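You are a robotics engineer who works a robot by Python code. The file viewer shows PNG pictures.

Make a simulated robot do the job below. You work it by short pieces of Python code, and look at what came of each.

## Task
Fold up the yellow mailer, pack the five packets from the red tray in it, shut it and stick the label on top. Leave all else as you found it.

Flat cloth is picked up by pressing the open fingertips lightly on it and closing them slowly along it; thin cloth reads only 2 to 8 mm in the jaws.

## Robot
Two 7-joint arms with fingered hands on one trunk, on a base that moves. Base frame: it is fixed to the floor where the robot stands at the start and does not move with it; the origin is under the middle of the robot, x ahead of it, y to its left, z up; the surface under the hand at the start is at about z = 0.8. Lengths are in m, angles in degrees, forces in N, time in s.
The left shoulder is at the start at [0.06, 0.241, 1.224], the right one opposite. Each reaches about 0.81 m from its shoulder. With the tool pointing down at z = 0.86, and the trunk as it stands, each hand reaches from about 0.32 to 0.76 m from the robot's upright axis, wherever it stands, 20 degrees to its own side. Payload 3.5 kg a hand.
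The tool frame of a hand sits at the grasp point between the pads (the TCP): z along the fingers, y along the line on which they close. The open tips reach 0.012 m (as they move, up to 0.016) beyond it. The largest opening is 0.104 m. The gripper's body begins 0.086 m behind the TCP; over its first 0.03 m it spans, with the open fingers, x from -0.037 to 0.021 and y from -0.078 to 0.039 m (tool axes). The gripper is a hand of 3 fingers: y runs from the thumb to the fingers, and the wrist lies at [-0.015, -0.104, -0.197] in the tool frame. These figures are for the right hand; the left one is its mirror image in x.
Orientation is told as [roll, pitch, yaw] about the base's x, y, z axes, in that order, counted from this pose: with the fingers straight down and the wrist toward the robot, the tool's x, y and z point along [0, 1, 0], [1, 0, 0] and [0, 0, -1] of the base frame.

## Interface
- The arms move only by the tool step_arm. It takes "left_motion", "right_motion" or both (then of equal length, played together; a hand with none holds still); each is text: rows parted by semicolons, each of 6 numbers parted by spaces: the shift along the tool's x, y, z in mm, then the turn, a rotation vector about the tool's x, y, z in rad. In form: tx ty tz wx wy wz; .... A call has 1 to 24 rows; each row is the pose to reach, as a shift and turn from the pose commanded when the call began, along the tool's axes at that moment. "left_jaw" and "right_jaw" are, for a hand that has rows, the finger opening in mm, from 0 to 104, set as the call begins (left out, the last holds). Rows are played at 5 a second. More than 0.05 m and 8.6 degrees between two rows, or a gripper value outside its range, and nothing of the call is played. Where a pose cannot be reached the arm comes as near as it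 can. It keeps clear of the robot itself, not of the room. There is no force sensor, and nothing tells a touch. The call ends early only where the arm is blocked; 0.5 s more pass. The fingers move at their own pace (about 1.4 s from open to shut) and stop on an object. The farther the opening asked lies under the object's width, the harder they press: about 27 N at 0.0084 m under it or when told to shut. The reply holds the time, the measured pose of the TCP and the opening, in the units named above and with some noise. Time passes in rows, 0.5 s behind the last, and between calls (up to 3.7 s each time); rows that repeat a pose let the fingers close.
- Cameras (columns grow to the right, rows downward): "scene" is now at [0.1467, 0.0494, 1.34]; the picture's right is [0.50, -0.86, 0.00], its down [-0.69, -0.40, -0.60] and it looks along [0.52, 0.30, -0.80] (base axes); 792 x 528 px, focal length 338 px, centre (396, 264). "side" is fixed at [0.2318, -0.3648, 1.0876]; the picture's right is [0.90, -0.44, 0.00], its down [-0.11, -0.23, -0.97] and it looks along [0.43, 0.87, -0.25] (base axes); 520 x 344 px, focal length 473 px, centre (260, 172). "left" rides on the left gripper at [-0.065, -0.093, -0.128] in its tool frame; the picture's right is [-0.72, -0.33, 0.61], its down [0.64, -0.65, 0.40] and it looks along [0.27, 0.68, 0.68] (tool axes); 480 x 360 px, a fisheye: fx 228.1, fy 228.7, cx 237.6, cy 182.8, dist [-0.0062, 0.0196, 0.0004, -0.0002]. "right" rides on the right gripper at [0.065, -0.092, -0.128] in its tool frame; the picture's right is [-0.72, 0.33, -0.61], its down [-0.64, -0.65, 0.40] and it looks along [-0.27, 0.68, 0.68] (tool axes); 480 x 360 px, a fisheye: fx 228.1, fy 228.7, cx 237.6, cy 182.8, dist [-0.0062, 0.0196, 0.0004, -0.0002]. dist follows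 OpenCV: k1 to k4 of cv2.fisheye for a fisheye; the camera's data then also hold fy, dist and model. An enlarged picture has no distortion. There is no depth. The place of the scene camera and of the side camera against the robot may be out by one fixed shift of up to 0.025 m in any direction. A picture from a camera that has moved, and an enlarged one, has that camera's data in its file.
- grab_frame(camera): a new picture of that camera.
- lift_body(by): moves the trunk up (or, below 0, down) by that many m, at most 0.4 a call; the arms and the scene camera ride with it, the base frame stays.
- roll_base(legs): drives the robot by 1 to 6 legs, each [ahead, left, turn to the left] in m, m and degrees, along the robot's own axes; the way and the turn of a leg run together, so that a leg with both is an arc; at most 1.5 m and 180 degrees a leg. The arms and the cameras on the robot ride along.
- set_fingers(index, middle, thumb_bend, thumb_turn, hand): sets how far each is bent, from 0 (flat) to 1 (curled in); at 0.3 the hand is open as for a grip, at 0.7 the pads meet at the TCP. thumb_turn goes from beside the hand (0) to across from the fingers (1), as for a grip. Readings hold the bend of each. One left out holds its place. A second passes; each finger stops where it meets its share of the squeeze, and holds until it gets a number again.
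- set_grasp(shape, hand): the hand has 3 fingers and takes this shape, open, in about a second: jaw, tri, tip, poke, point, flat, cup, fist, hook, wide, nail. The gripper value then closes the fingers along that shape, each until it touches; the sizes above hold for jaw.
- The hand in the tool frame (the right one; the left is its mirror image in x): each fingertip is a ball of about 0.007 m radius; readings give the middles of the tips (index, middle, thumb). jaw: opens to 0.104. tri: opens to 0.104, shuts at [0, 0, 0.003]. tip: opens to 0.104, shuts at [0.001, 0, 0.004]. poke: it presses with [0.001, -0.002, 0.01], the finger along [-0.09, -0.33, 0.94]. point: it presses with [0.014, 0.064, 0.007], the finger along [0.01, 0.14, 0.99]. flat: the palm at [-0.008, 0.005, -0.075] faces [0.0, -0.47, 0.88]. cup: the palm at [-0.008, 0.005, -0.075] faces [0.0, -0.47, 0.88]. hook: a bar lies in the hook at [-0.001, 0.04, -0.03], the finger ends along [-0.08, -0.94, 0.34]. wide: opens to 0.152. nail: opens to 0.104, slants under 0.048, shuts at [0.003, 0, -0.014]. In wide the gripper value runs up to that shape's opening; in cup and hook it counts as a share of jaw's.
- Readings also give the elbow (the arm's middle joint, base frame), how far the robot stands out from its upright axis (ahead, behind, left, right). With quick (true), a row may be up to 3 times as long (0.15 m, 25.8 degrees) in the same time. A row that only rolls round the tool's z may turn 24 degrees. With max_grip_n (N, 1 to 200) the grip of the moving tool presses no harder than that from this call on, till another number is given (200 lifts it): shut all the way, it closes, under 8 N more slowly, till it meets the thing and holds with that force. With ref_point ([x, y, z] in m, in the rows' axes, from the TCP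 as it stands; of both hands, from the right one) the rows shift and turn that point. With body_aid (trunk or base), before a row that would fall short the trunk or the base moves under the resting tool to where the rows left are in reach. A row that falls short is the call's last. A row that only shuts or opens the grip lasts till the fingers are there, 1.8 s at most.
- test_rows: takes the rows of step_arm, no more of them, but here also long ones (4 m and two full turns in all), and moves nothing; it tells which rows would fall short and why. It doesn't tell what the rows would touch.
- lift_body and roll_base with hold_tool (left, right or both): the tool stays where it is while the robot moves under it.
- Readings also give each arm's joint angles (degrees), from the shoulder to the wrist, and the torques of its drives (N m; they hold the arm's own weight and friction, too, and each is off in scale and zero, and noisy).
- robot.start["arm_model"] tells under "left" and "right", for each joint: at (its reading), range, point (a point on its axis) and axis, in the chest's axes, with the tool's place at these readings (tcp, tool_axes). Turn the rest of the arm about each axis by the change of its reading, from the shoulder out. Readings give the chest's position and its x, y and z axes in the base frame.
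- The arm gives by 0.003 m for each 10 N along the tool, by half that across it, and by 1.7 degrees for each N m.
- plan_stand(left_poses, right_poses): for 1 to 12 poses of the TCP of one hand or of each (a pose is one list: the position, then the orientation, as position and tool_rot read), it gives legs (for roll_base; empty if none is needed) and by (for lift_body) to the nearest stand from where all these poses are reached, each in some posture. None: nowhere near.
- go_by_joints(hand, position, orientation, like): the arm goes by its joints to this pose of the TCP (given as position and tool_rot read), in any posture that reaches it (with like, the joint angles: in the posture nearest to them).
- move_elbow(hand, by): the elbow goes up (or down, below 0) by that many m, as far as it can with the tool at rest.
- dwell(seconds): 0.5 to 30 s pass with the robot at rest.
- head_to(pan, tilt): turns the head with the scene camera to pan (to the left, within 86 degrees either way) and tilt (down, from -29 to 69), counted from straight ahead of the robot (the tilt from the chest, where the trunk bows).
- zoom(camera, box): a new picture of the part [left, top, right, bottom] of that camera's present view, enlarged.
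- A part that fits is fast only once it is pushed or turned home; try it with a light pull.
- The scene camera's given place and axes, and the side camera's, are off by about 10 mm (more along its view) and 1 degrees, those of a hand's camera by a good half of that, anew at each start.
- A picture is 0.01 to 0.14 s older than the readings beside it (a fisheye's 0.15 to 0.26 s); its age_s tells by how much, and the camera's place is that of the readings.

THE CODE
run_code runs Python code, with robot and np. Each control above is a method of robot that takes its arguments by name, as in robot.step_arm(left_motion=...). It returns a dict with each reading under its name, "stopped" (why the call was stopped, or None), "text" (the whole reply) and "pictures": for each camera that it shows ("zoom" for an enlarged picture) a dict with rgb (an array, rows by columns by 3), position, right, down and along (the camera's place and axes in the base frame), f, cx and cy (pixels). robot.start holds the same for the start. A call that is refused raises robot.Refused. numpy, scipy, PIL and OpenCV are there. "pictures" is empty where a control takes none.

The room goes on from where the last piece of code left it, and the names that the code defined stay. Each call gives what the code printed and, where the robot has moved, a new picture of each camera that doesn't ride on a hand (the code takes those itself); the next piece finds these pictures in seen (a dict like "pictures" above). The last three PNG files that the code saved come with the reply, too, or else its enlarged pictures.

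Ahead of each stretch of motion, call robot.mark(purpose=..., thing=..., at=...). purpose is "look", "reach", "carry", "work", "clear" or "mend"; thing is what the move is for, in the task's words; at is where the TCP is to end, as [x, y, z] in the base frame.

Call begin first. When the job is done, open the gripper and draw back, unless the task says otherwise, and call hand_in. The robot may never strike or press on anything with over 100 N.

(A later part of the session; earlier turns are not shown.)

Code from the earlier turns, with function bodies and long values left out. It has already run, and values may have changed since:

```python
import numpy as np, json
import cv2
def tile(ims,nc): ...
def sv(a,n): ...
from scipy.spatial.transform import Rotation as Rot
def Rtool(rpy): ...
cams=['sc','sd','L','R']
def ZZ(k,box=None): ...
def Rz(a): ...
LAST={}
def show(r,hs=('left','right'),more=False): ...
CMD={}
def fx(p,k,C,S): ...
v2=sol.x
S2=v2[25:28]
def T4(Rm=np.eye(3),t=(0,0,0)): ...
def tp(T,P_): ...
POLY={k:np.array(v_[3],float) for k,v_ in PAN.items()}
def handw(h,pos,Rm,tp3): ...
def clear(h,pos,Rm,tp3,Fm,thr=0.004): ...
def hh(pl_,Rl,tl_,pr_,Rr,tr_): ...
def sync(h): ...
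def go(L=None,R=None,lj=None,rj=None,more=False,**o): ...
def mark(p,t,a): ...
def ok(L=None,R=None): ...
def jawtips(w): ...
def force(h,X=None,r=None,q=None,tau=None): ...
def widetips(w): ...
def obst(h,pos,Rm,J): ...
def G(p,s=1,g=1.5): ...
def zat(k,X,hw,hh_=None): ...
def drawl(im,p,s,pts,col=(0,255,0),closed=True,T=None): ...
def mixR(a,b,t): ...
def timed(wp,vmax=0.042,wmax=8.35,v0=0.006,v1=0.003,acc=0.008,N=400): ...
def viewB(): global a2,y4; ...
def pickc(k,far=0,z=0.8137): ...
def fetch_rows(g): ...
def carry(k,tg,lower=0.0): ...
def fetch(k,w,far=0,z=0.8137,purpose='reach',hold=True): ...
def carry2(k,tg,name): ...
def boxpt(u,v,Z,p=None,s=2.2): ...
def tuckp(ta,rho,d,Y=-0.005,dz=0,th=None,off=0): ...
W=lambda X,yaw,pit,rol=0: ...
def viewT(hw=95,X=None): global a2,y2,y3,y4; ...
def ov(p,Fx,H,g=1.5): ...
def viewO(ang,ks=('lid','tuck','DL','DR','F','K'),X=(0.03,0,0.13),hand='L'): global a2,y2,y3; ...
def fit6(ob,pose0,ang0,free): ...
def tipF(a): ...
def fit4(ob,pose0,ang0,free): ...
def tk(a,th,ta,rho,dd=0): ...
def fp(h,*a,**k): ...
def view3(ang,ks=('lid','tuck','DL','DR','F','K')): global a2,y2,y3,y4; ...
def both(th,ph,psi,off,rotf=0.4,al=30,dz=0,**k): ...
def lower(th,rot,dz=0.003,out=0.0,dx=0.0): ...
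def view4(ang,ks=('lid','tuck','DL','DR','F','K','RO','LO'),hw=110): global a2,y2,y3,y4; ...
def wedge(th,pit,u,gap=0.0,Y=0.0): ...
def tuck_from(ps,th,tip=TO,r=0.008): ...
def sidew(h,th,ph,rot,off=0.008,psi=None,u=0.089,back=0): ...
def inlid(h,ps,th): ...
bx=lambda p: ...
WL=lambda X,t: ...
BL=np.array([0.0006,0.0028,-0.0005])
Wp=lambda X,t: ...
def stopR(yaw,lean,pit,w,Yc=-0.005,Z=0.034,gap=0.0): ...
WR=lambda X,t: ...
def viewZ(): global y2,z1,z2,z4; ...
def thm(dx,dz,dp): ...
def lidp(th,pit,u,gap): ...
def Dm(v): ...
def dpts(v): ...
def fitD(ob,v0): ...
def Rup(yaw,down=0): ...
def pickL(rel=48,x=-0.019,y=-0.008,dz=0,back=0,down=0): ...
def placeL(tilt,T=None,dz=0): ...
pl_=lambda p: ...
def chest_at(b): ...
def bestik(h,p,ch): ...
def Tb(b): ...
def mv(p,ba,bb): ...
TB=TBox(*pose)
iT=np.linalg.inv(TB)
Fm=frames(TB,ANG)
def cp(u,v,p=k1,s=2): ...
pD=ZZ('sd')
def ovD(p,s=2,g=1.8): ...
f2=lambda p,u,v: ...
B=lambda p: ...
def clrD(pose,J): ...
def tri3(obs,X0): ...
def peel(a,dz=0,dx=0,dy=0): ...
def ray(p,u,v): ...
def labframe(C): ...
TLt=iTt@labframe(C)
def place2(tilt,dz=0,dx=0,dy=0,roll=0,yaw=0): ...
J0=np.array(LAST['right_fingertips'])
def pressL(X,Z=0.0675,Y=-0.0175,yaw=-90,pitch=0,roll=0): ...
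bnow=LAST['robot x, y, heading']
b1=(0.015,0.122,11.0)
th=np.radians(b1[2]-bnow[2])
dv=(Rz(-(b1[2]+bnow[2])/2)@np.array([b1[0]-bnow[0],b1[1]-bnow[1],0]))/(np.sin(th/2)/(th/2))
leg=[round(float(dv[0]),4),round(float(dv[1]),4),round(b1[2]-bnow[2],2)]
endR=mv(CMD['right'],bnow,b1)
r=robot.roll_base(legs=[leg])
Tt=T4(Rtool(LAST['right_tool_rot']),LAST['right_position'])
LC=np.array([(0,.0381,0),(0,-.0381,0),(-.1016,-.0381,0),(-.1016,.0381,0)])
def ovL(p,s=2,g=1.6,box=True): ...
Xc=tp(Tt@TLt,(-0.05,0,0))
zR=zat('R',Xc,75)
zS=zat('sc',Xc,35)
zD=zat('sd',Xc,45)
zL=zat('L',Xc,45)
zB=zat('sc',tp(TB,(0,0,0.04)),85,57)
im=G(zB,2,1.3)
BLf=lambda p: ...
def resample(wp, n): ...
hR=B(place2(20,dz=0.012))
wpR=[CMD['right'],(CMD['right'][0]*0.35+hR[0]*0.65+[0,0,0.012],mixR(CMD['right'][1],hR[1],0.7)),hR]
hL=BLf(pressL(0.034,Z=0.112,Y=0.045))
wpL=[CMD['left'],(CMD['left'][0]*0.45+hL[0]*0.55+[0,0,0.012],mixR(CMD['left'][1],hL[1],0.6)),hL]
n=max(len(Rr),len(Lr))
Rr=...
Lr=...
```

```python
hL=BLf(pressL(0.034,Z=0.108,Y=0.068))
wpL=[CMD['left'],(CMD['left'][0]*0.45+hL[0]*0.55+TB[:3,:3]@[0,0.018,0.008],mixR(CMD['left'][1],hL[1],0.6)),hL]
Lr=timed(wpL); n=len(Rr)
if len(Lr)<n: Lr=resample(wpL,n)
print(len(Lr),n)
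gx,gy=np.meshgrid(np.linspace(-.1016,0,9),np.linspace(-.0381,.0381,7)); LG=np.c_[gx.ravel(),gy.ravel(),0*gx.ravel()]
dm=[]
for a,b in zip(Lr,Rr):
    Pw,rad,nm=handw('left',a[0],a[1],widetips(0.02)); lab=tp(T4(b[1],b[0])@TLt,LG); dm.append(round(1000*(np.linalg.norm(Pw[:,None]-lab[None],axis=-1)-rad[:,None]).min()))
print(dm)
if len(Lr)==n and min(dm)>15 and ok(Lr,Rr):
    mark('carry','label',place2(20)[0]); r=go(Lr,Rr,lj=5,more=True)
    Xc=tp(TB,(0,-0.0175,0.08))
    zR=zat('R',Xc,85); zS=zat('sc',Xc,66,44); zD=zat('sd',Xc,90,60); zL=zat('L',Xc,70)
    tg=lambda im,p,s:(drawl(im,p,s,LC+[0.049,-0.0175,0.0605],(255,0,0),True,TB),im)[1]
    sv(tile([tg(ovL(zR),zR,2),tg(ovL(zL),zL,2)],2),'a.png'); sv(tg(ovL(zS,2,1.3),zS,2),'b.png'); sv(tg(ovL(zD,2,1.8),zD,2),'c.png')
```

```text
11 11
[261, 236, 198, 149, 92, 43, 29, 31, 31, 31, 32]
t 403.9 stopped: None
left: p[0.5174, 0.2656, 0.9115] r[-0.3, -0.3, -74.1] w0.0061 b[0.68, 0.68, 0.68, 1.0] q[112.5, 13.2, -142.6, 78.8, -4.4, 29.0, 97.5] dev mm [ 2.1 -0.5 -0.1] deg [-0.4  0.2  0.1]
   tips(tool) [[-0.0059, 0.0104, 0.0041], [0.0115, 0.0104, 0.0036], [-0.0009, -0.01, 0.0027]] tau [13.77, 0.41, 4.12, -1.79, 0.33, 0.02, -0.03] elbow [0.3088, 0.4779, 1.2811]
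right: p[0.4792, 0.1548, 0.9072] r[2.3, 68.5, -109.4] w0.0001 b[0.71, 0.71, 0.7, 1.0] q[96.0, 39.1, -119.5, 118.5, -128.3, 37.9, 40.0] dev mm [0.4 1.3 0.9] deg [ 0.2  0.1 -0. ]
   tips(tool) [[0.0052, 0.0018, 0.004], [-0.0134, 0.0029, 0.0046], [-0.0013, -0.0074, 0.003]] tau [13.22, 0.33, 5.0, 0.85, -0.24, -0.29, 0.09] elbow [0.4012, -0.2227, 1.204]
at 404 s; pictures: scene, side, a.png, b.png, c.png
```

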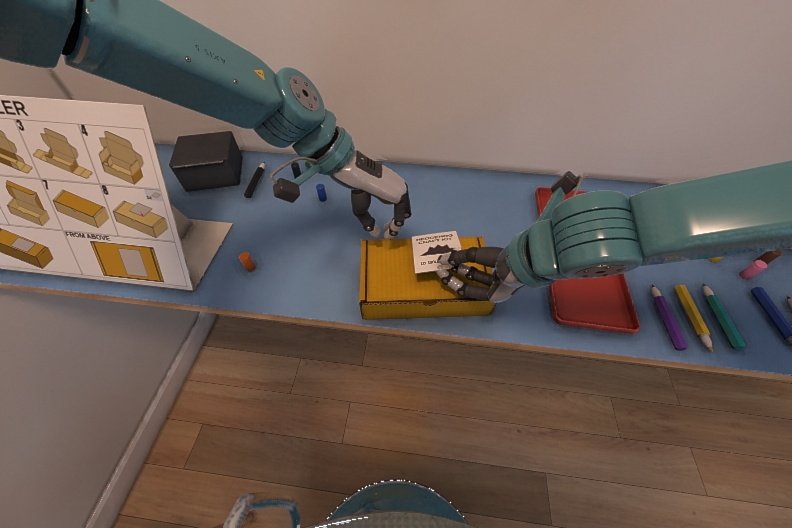

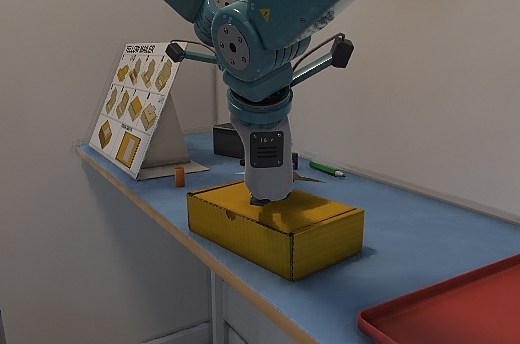

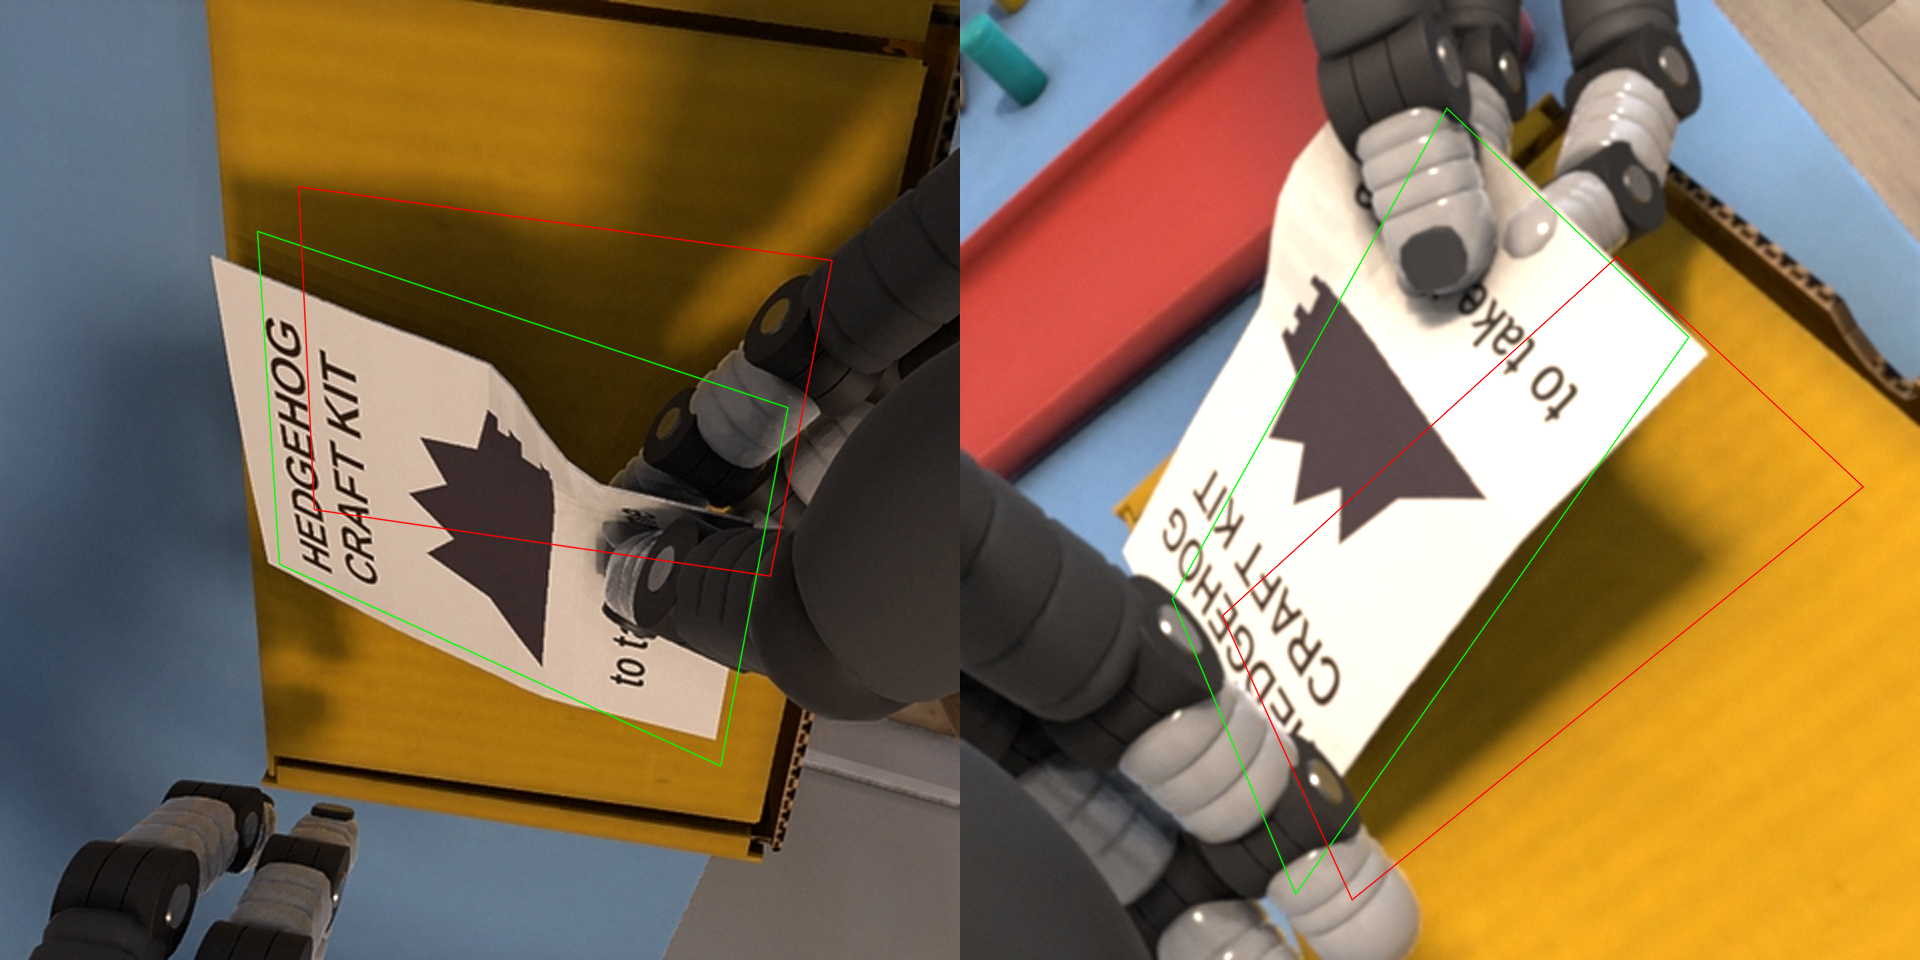

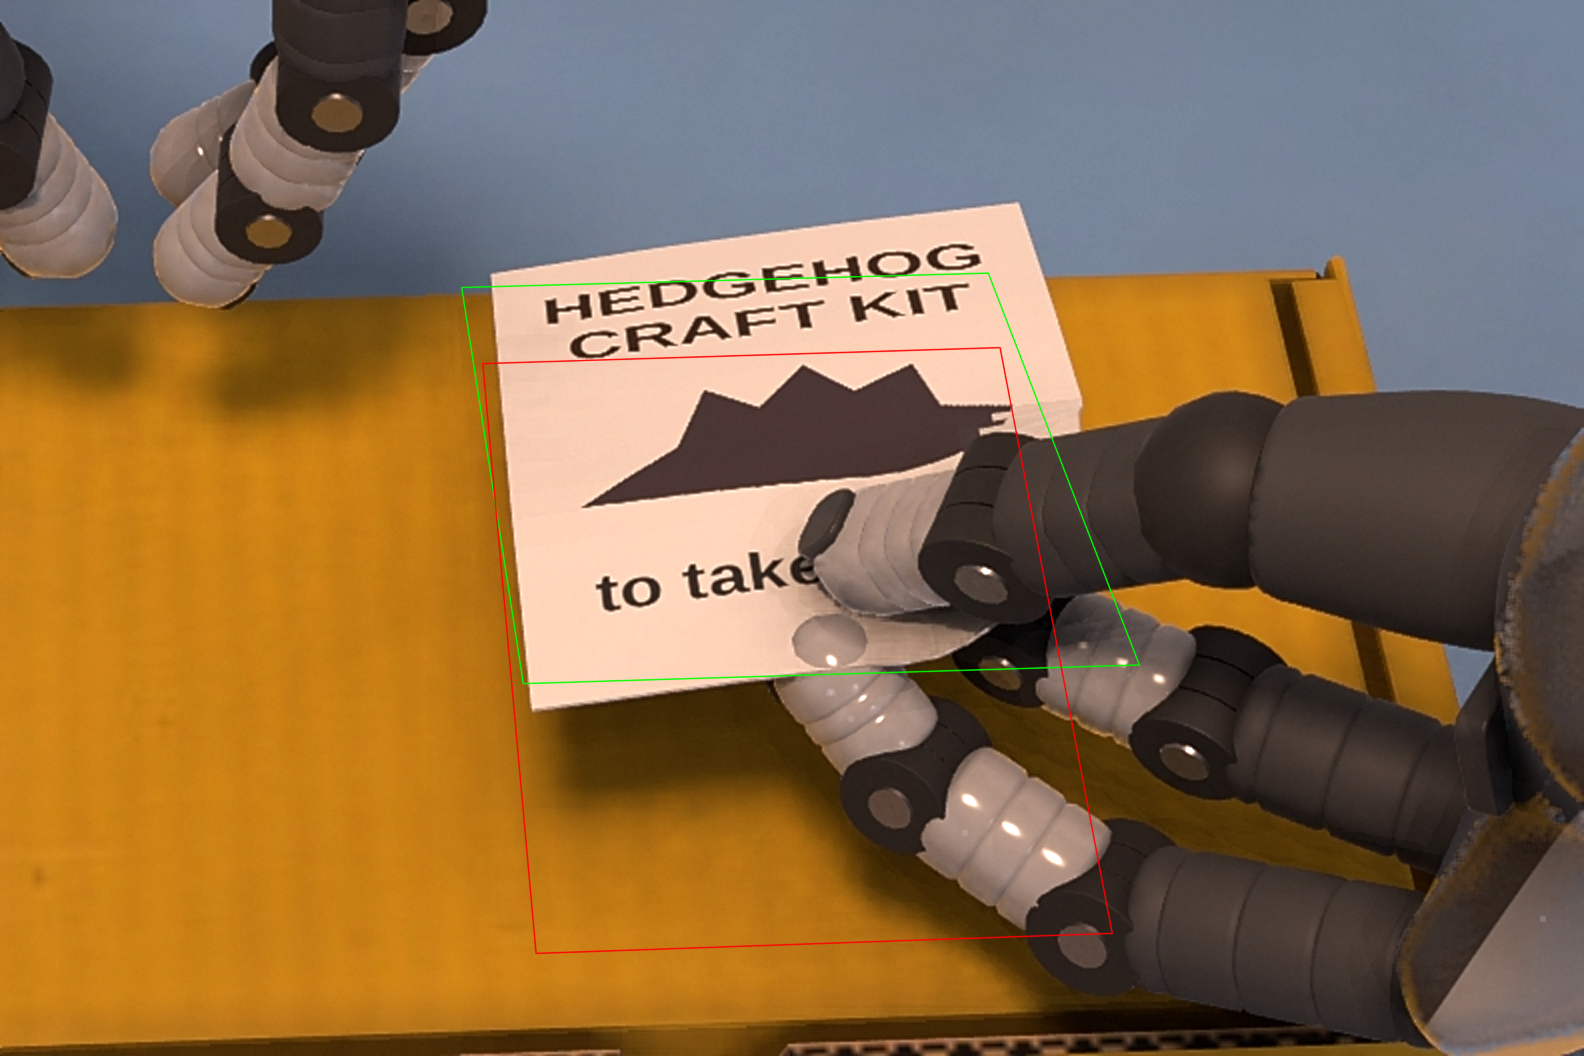

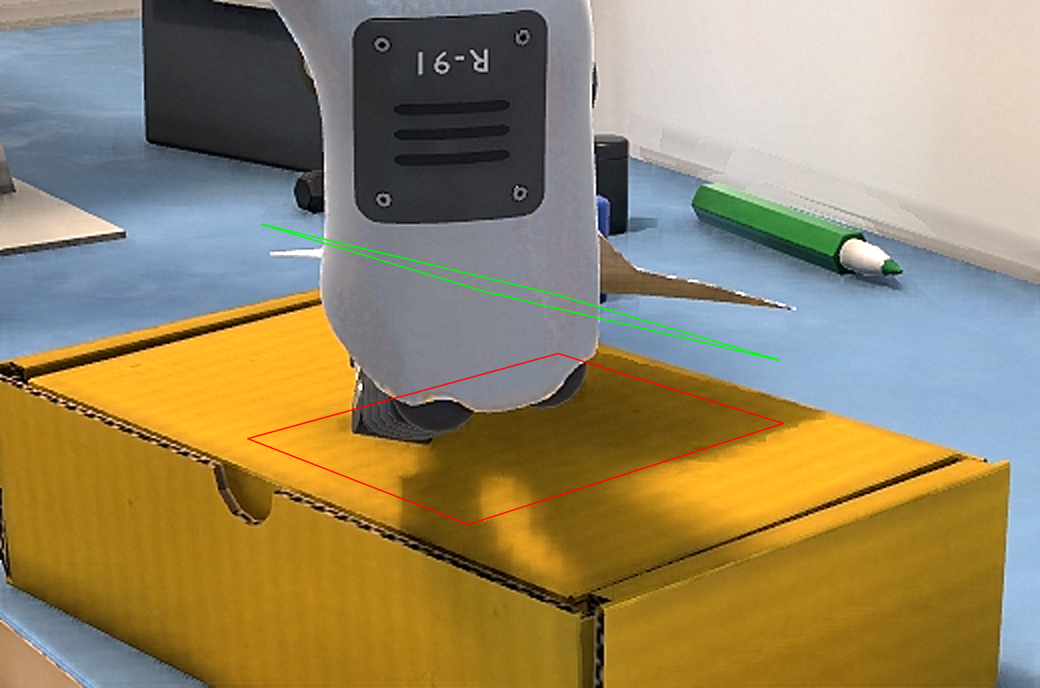

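```python
Tt=T4(Rtool(LAST['right_tool_rot']),LAST['right_position']); iTt=np.linalg.inv(Tt)
C={}
for n,ob in(('fr',[f2(zS,1019,203),f2(zR,212,256),f2(zL,162,552),f2(zD,795,309)]),('fl',[f2(zS,491,273),f2(zR,269,564)]),('nl',[f2(zS,532,711),f2(zR,716,740),f2(zL,748,353),f2(zD,271,254)]),('mr',[f2(zS,1082,402),f2(zR,493,365)]),('ml',[f2(zS,513,518),f2(zR,545,697)]),('hog',[f2(zS,583,507),f2(zR,542,666),f2(zL,526,497)])):
    X,res=tri3(ob,Xc); C[n]=X; print(n,np.round(tp(iT,X)*1000,1),res)
print(np.linalg.norm(C['fr']-C['fl']),np.linalg.norm(C['fl']-C['nl']),np.linalg.norm(C['fr']-C['nl']))
TL=labframe(C); print(np.round(iT@TL,3)); print(np.round(tp(iT,Tt[:3,3])*1000,1)); print(np.round(tp(iT@Tt,np.array(LAST['right_fingertips']))*1000,1))
```

```text
fr [ 51.5 -54.6  89. ] [-0.1 -0.   0.9 -1.4 -1.   1.1 -1.  -1. ]
fl [50.5 20.2 79.5] [-0.2 -0.6  0.5 -0.3]
nl [-44.6  22.6 104.3] [-0.  -0.1  1.3 -1.1 -1.   0.9 -1.2 -1.1]
mr [ -0.4 -52.  108.5] [-0.5 -0.7  0.6 -0.4]
ml [-11.3  22.6 101.3] [-0.2 -0.5  0.5 -0.3]
hog [-11.5  13.5 102.7] [-0.2 -0.   1.5 -0.  -1.1  0.6]
0.07543155318432081 0.09824964199227615 0.12417825913004785
angle 90.29891736038209
[[ 0.967 -0.013  0.253  0.051]
 [-0.019  0.992  0.125 -0.017]
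 [-0.253 -0.126  0.959  0.084]
 [ 0.     0.     0.     1.   ]]
[-30.8 -26.7 106.7]
[[-24.7 -27.5 103.6]
 [-39.4 -16.  102.1]
 [-28.5 -21.5 112.5]]
at 404 s; pictures: none, as the robot has not moved
```

```python
C2=dict(C); C2['nl']=C['ml']; TL=labframe(C2); TLt=iTt@TL; M=iT@TL
print(np.round(Rot.from_matrix(M[:3,:3]).as_euler('ZYX',degrees=True),1),np.round(M[:3,3]*1000,1))
J0=np.array(LAST['right_fingertips'])
bias=Tt[:3,3]-CMD['right'][0]; biasL=np.array(LAST['left_position'])-CMD['left'][0]; print(np.round(bias*1000,1),np.round(biasL*1000,1))
for tl,ro in((24,-2),(26,-2),(28,-2),(28,-4),(30,-2)):
    p=place2(tl,roll=ro,dx=0.001); print(tl,ro,np.round(tp(iT,p[0])*1000),clear('right',p[0],p[1],J0,Fm,0.02), hh(*pressL(0.037),widetips(0.005),p[0],p[1],J0), hh(*pressL(0.037),widetips(0.05),p[0],p[1],J0))
print(np.round(Fm['lid'][:3,3]-TB[:3,3],4), np.round(tp(iT@Fm['lid'],np.c_[POLY['lid'],np.zeros(len(POLY['lid']))])*1000,1))
```

```text
angle 90.38338152512229
[-1.8 19.5 -7.7] [ 51.  -17.2  84.3]
[0.4 1.3 0.9] [ 2.1 -0.5 -0.1]
24 -2 [-30. -29.  89.] ['F/index1:15', 'F/middle1:6', 'F/middle:6', 'FR/index1:18', 'lid/index1:16', 'lid/index:17', 'lid/middle1:7', 'lid/middle:7', 'DR/index1:18', 'tuck/index1:16', 'tuck/middle1:7', 'tuck/middle:7', 'RO/index1:16', 'RS/index1:16', 'RI/index1:16'] (37, np.str_('index'), np.str_('index')) (43, np.str_('index'), np.str_('index'))
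26 -2 [-29. -29.  91.] ['F/index1:19', 'F/middle1:10', 'F/middle:10', 'lid/middle1:11', 'lid/middle:11', 'tuck/middle1:11', 'tuck/middle:11', 'RS/index1:20', 'RI/index1:20'] (36, np.str_('index'), np.str_('index')) (42, np.str_('index1'), np.str_('thumb'))
28 -2 [-28. -29.  94.] ['F/middle1:14', 'F/middle:14', 'lid/middle1:15', 'lid/middle:15', 'tuck/middle1:15', 'tuck/middle:15'] (35, np.str_('index'), np.str_('index')) (40, np.str_('index1'), np.str_('thumb'))
28 -4 [-28. -29.  94.] ['F/middle1:15', 'F/middle:15', 'lid/middle1:16', 'lid/middle:16', 'tuck/middle1:16', 'tuck/middle:16'] (35, np.str_('index'), np.str_('index')) (39, np.str_('index1'), np.str_('thumb'))
30 -2 [-27. -29.  97.] ['F/middle1:18', 'F/middle:18', 'lid/middle1:19', 'lid/middle:19', 'tuck/middle1:19', 'tuck/middle:19'] (34, np.str_('index'), np.str_('index')) (37, np.str_('index1'), np.str_('thumb'))
[0.0604 0.0171 0.059 ] [[ 62.8 -96.5  59. ]
 [-61.2 -96.5  57.7]
 [-61.2  96.5  57.7]
 [ 62.8  96.5  59. ]]
at 404 s; pictures: none, as the robot has not moved
```

```python
BR2=-bias; BL2=np.array([-0.001,0.0005,0.0])+BL*0
B2=lambda p:(p[0]+BR2,p[1]); L2=lambda p:(p[0]+BL2,p[1])
a=CMD['right']; b=B2(place2(27,roll=-3,dx=0.001,yaw=-0.5))
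mixp=lambda a,b,t:(a[0]*(1-t)+b[0]*t,mixR(a[1],b[1],t))
c=B2(place2(26,roll=-3,dx=0.0033,yaw=-0.5))
Rr=[mixp(a,b,t) for t in (0.15,0.45,0.75,0.94,1.0,1.0)]+[mixp(b,c,t) for t in (0.3,0.8,1.0)]
Lr=[L2(pressL(X,Z=Z,Y=Y)) for X,Y,Z in((0.0345,0.063,0.108),(0.035,0.049,0.107),(0.036,0.028,0.104),(0.037,0.006,0.099),(0.0375,-0.009,0.091),(0.0375,-0.016,0.081),(0.0375,-0.0175,0.073),(0.0375,-0.0175,0.0675),(0.0375,-0.0175,0.0655))]
print([hh(a_[0],a_[1],widetips(0.005),b_[0],b_[1],J0)[0] for a_,b_ in zip(Lr,Rr)])
if ok(Lr,Rr):
    mark('carry','label',Rr[-1][0]); r=go(Lr,Rr,more=True); print(force('left'),force('right'))
    def look4():
        global zR,zS,zD,zL
        Xc=tp(TB,(0,-0.0175,0.07))
        zR=zat('R',Xc,85); zS=zat('sc',Xc,66,44); zD=zat('sd',Xc,90,60); zL=zat('L',Xc,85)
        sv(tile([tg(G(zR,2,1.6),zR,2),tg(G(zL,2,1.2),zL,2)],2),'a.png'); sv(tg(G(zS,2,1.3),zS,2),'b.png'); sv(tg(G(zD,2,1.8),zD,2),'c.png')
    look4(); print(np.round(tp(iT@T4(Rtool(LAST['left_tool_rot']),LAST['left_position']),np.array(LAST['left_fingertips']))*1000,1))
```

```text
[73, 65, 53, 44, 40, 38, 36, 35, 34]
t 406.1 stopped: None
left: p[0.5407, 0.1819, 0.8722] r[-0.2, -0.2, -74.1] w0.0062 b[0.69, 0.69, 0.68, 1.0] q[97.3, 3.7, -128.1, 61.9, -29.2, 31.5, 117.2] dev mm [ 0.3 -0.6  2.6] deg [-0.2  0.1  0.1]
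   tips(tool) [[-0.0058, 0.0088, 0.0038], [0.0109, 0.009, 0.0046], [-0.0009, -0.01, 0.0027]] tau [12.43, 0.29, 3.31, -1.34, -0.02, -0.31, -0.09] elbow [0.3271, 0.4228, 1.209]
right: p[0.4835, 0.154, 0.891] r[-18.2, 67.0, -128.9] w0.0001 b[0.71, 0.71, 0.7, 1.0] q[96.1, 38.2, -122.3, 112.1, -113.9, 29.1, 30.1] dev mm [ 0.2  0.9 -0.1] deg [-0.1  0.1  0. ]
   tips(tool) [[0.0102, 0.002, 0.0041], [-0.0115, 0.0018, 0.0035], [0.0005, -0.0068, 0.0028]] tau [13.83, 0.02, 5.54, 1.52, -0.2, -0.69, 0.03] elbow [0.4018, -0.2208, 1.2074]
[-1.5  0.6  5.4] [ 1.6  0.7 -0.8]
Traceback (most recent call last):
  File "code132", line 4, in zat
    p=ZZ(k); u,v=proj(p,X); hh_=hh_ or hw; H,W=p['rgb'].shape[:2]
  File "code10", line 12, in ZZ
    return fix(p,k)
  File "code16", line 40, in fix
    def fix(p,k): return fx(p,k,C2,S2)
                         ~~^^^^^^^^^^^
  File "code16", line 19, in fx
    q=corr(p,C[k])
             ~^^^
KeyError: 'R'
at 406 s; pictures: scene, side
```

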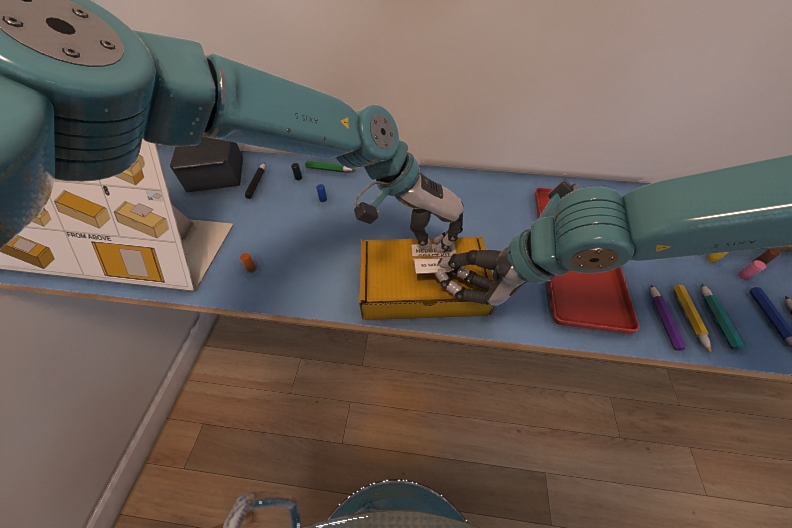

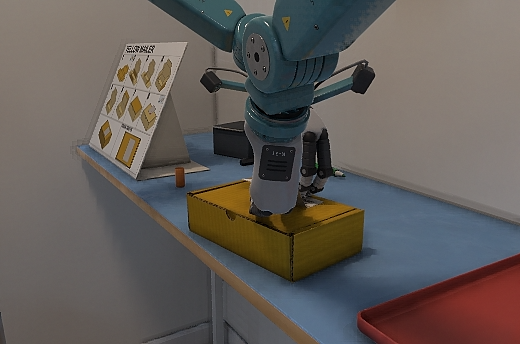

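```python
print(type(v2),np.shape(v2),cams,S2)
try:
    print(np.allclose(v2[25:28],S2))
    Ctry={k:v2[6*i:6*i+6] for i,k in enumerate(cams)}
    for k in cams: print(k,np.round(Ctry[k][:3]*1000,1),np.round(np.degrees(Ctry[k][3:]),2))
    q=fx(robot.grab_frame(camera='side')['pictures']['side'],'sd',Ctry,S2); print(q['position'],pD['position'],q['along'],pD['along'])
    if np.allclose(q['position'],pD['position'],atol=2e-4): C2=Ctry; print('restored')
except Exception as e: print('ERR',e)
```

```text
<class 'numpy.ndarray'> (66,) ['sc', 'sd', 'L', 'R'] [-0.00683904 -0.00071233 -0.02223139]
True
sc [-4.4  1.7 -1.8] [ 0.92 -0.17 -0.41]
sd [-4.8  0.2 -1.1] [-0.17 -0.71 -0.04]
L [-1.7 -2.6  8.2] [-0.18  0.6  -0.29]
R [ -1.3  -1.5 -10.1] [-0.08  0.01  0.08]
[ 0.22015226 -0.36432068  1.06548118] [ 0.22015226 -0.36432068  1.06548118] [ 0.4180963   0.87192622 -0.25483357] [ 0.4180963   0.87192622 -0.25483357]
restored
at 406 s; pictures: none, as the robot has not moved
```

```python
look4(); print(np.round(tp(iT@T4(Rtool(LAST['left_tool_rot']),LAST['left_position']),np.array(LAST['left_fingertips']))*1000,1))
```

```text
[[ 30.  -26.2  68. ]
 [ 46.7 -26.4  67.1]
 [ 34.9  -7.4  69. ]]
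at 406 s; pictures: a.png, b.png, c.png
```

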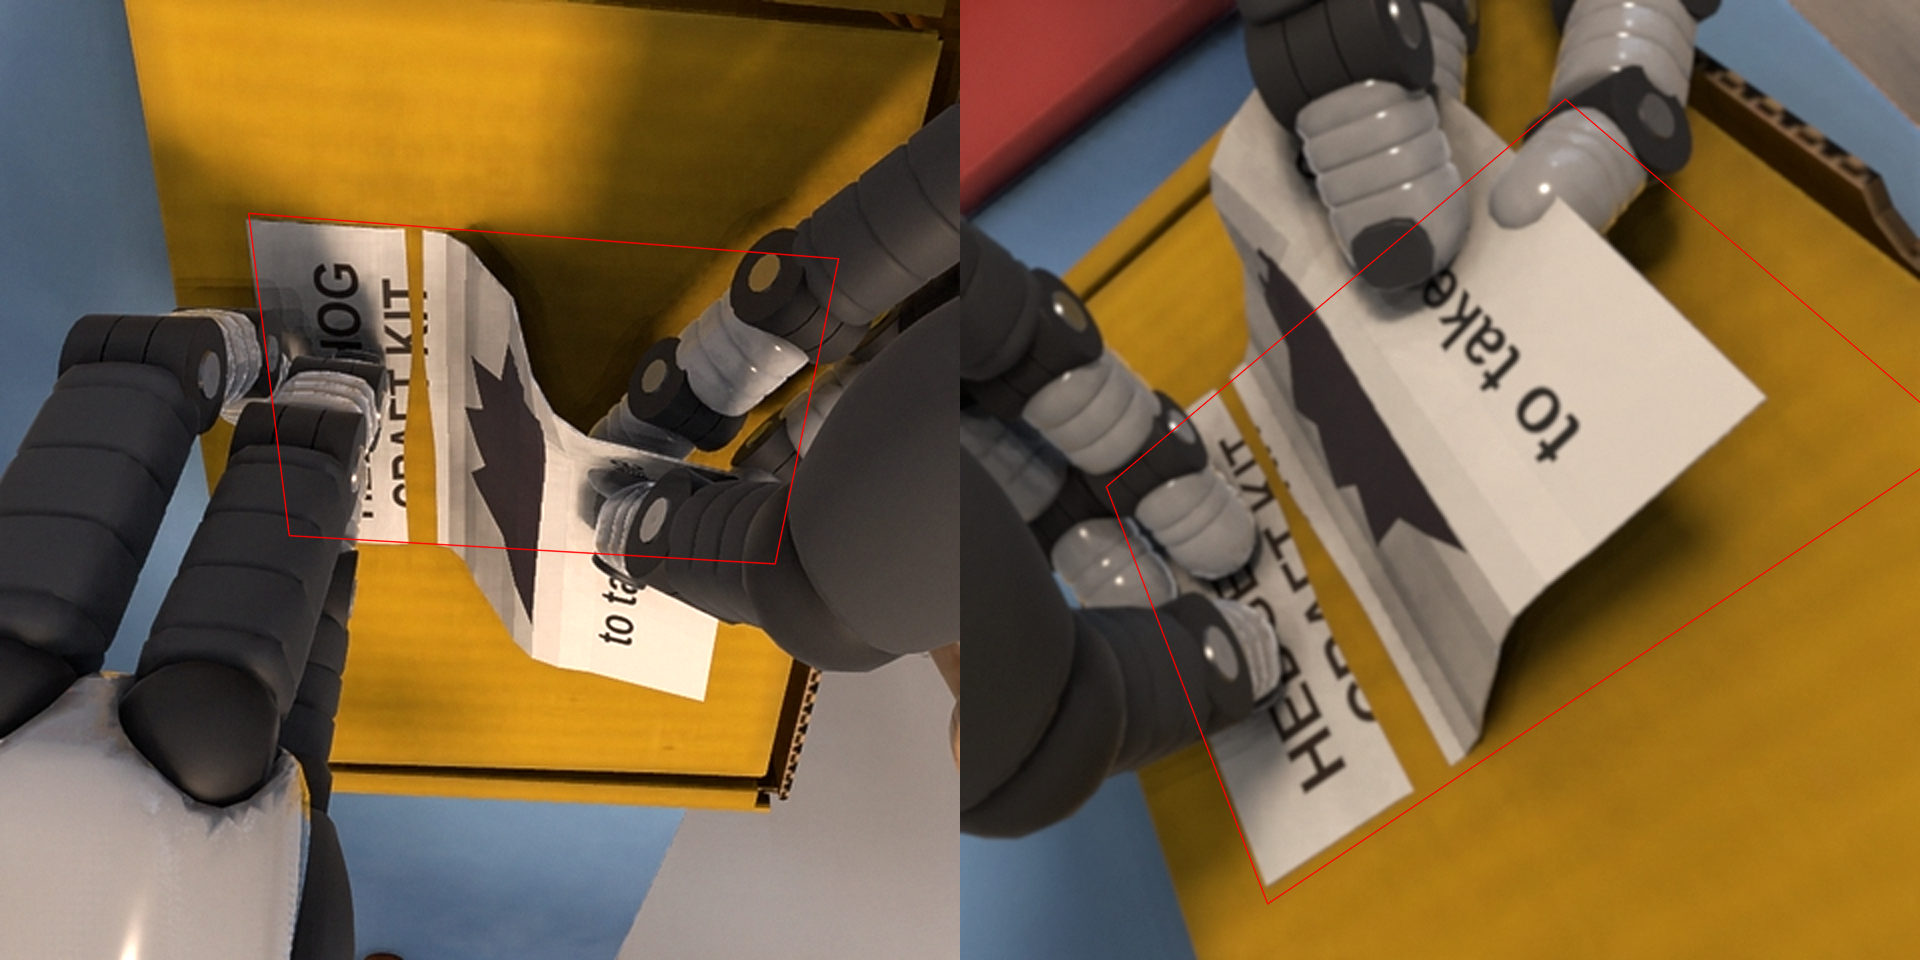

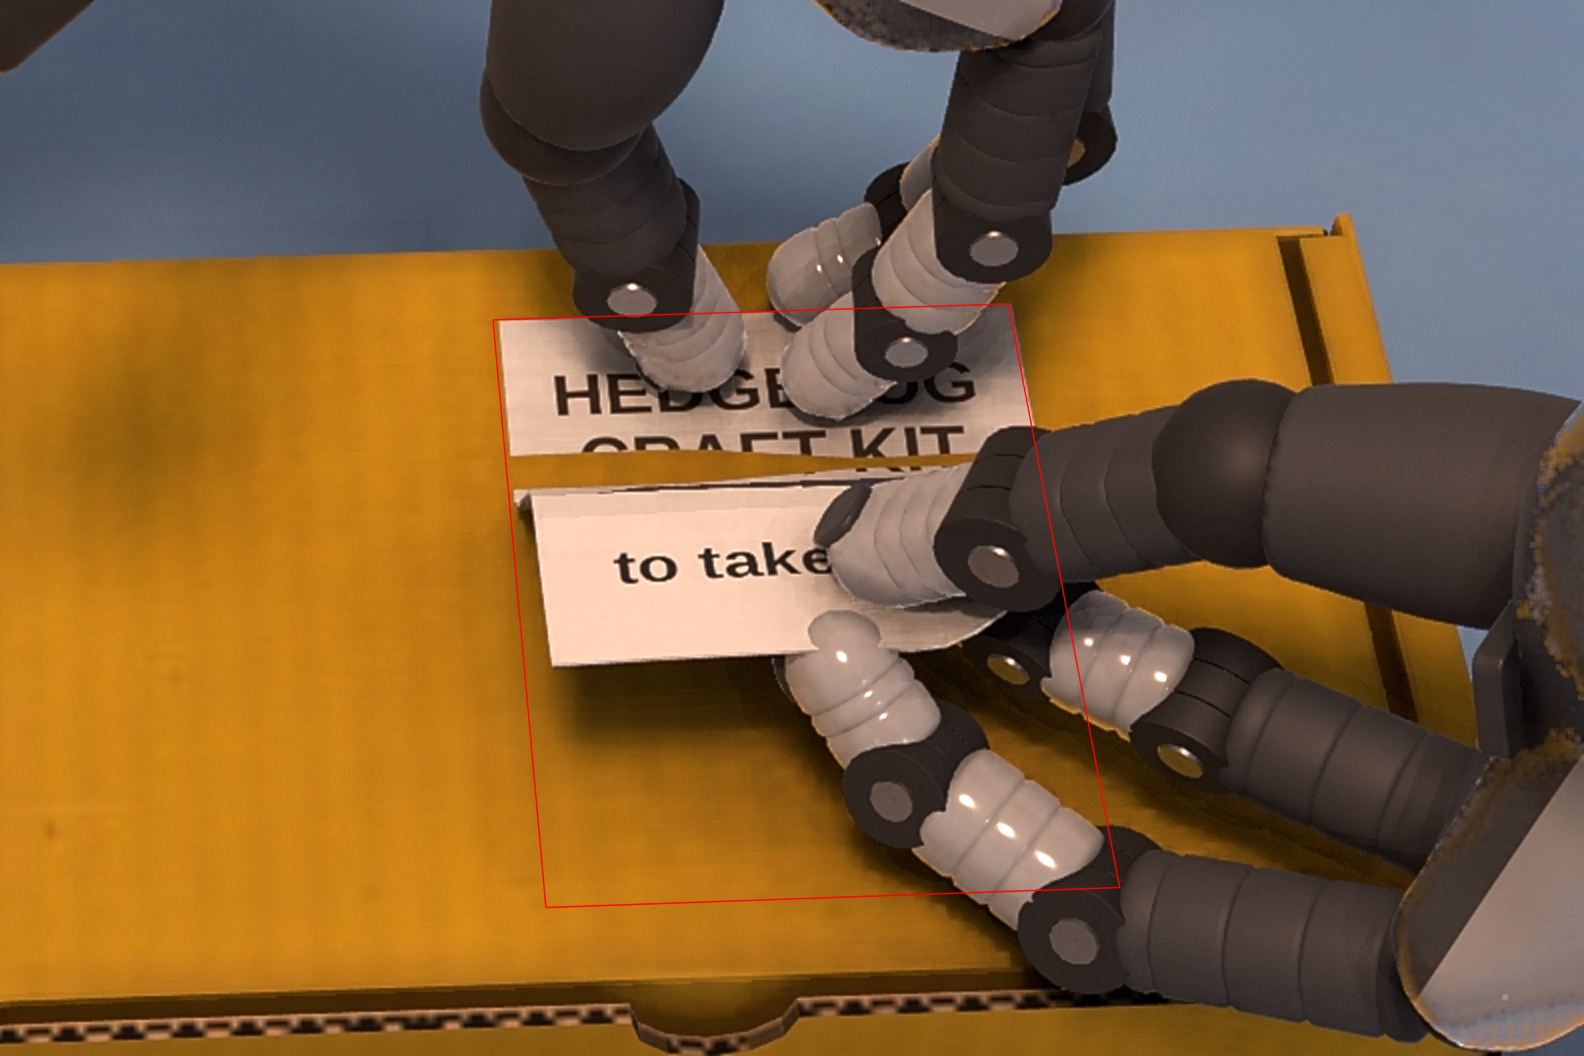

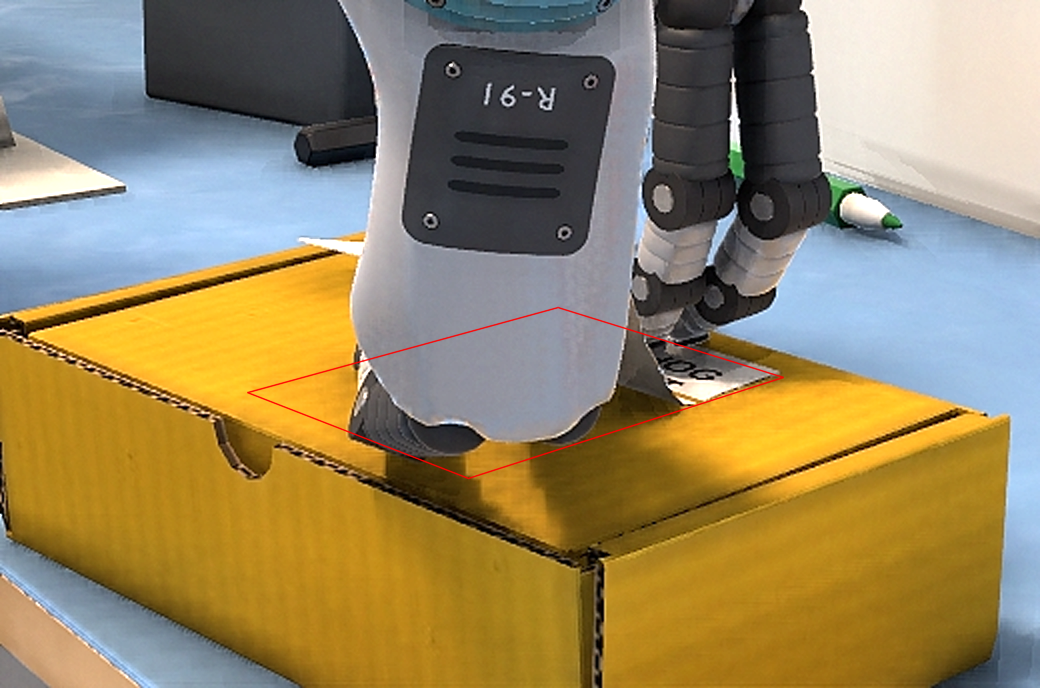

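```python
a=CMD['right']
D_=[(0,0,.003),(-.004,-.001,.0045),(-.013,-.004,.005),(-.027,-.009,.005),(-.043,-.017,.006),(-.058,-.029,.010),(-.070,-.045,.018),(-.078,-.060,.028),(-.082,-.071,.036),(-.083,-.075,.039)]
Rr=[(a[0]+TB[:3,:3]@np.array(d_),a[1]) for d_ in D_]
for p in Rr: print(np.round(tp(iT,p[0])*1000),clear('right',p[0]+bias,p[1],jawtips(0.012),Fm,0.008))
if ok(None,Rr):
    mark('clear','label',Rr[-1][0]); r=go(None,Rr,rj=12,more=True); print(force('left'),force('right')); look4()
```

```text
[-27. -29.  94.] ['F/middle1:3', 'F/middle:3', 'lid/middle1:5', 'lid/middle:5', 'tuck/middle1:5', 'tuck/middle:5']
[-31. -30.  95.] ['F/middle1:5', 'F/middle:5', 'lid/middle:8', 'tuck/middle:8']
[-40. -33.  96.] []
[-54. -38.  96.] []
[-70. -46.  97.] []
[-85. -58. 101.] []
[-97. -74. 109.] []
[-105.  -89.  119.] []
[-109. -100.  127.] []
[-110. -104.  130.] []
t 408.6 stopped: None
left: p[0.5418, 0.1827, 0.8727] r[0.0, 0.0, -74.1] w0.0057 b[0.69, 0.68, 0.68, 1.0] q[97.3, 3.6, -128.2, 61.7, -29.3, 31.6, 117.3] dev mm [1.4 0.2 3.1] deg [0.  0.  0.1]
   tips(tool) [[-0.0058, 0.0088, 0.0038], [0.0115, 0.0107, 0.0042], [-0.0009, -0.01, 0.0027]] tau [11.61, -0.21, 3.64, -1.2, 0.07, -0.25, -0.08] elbow [0.3271, 0.4228, 1.209]
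right: p[0.4227, 0.0576, 0.9302] r[-17.9, 67.1, -128.7] w0.012 b[0.66, 0.65, 0.65, 1.0] q[101.1, 63.1, -124.6, 133.6, -115.8, 35.3, 22.4] dev mm [-1.2 -0.7  0.1] deg [-0.  -0.1 -0.1]
   tips(tool) [[0.005, 0.0131, 0.0046], [-0.0107, 0.0131, 0.0038], [0.0, -0.0142, 0.0037]] tau [10.39, -0.26, 4.58, 1.36, -0.12, -0.49, 0.11] elbow [0.3272, -0.3268, 1.2199]
[-1.4  1.7  6.2] [ 0.3  1.8 -0.8]
at 409 s; pictures: scene, side, a.png, b.png, c.png
```

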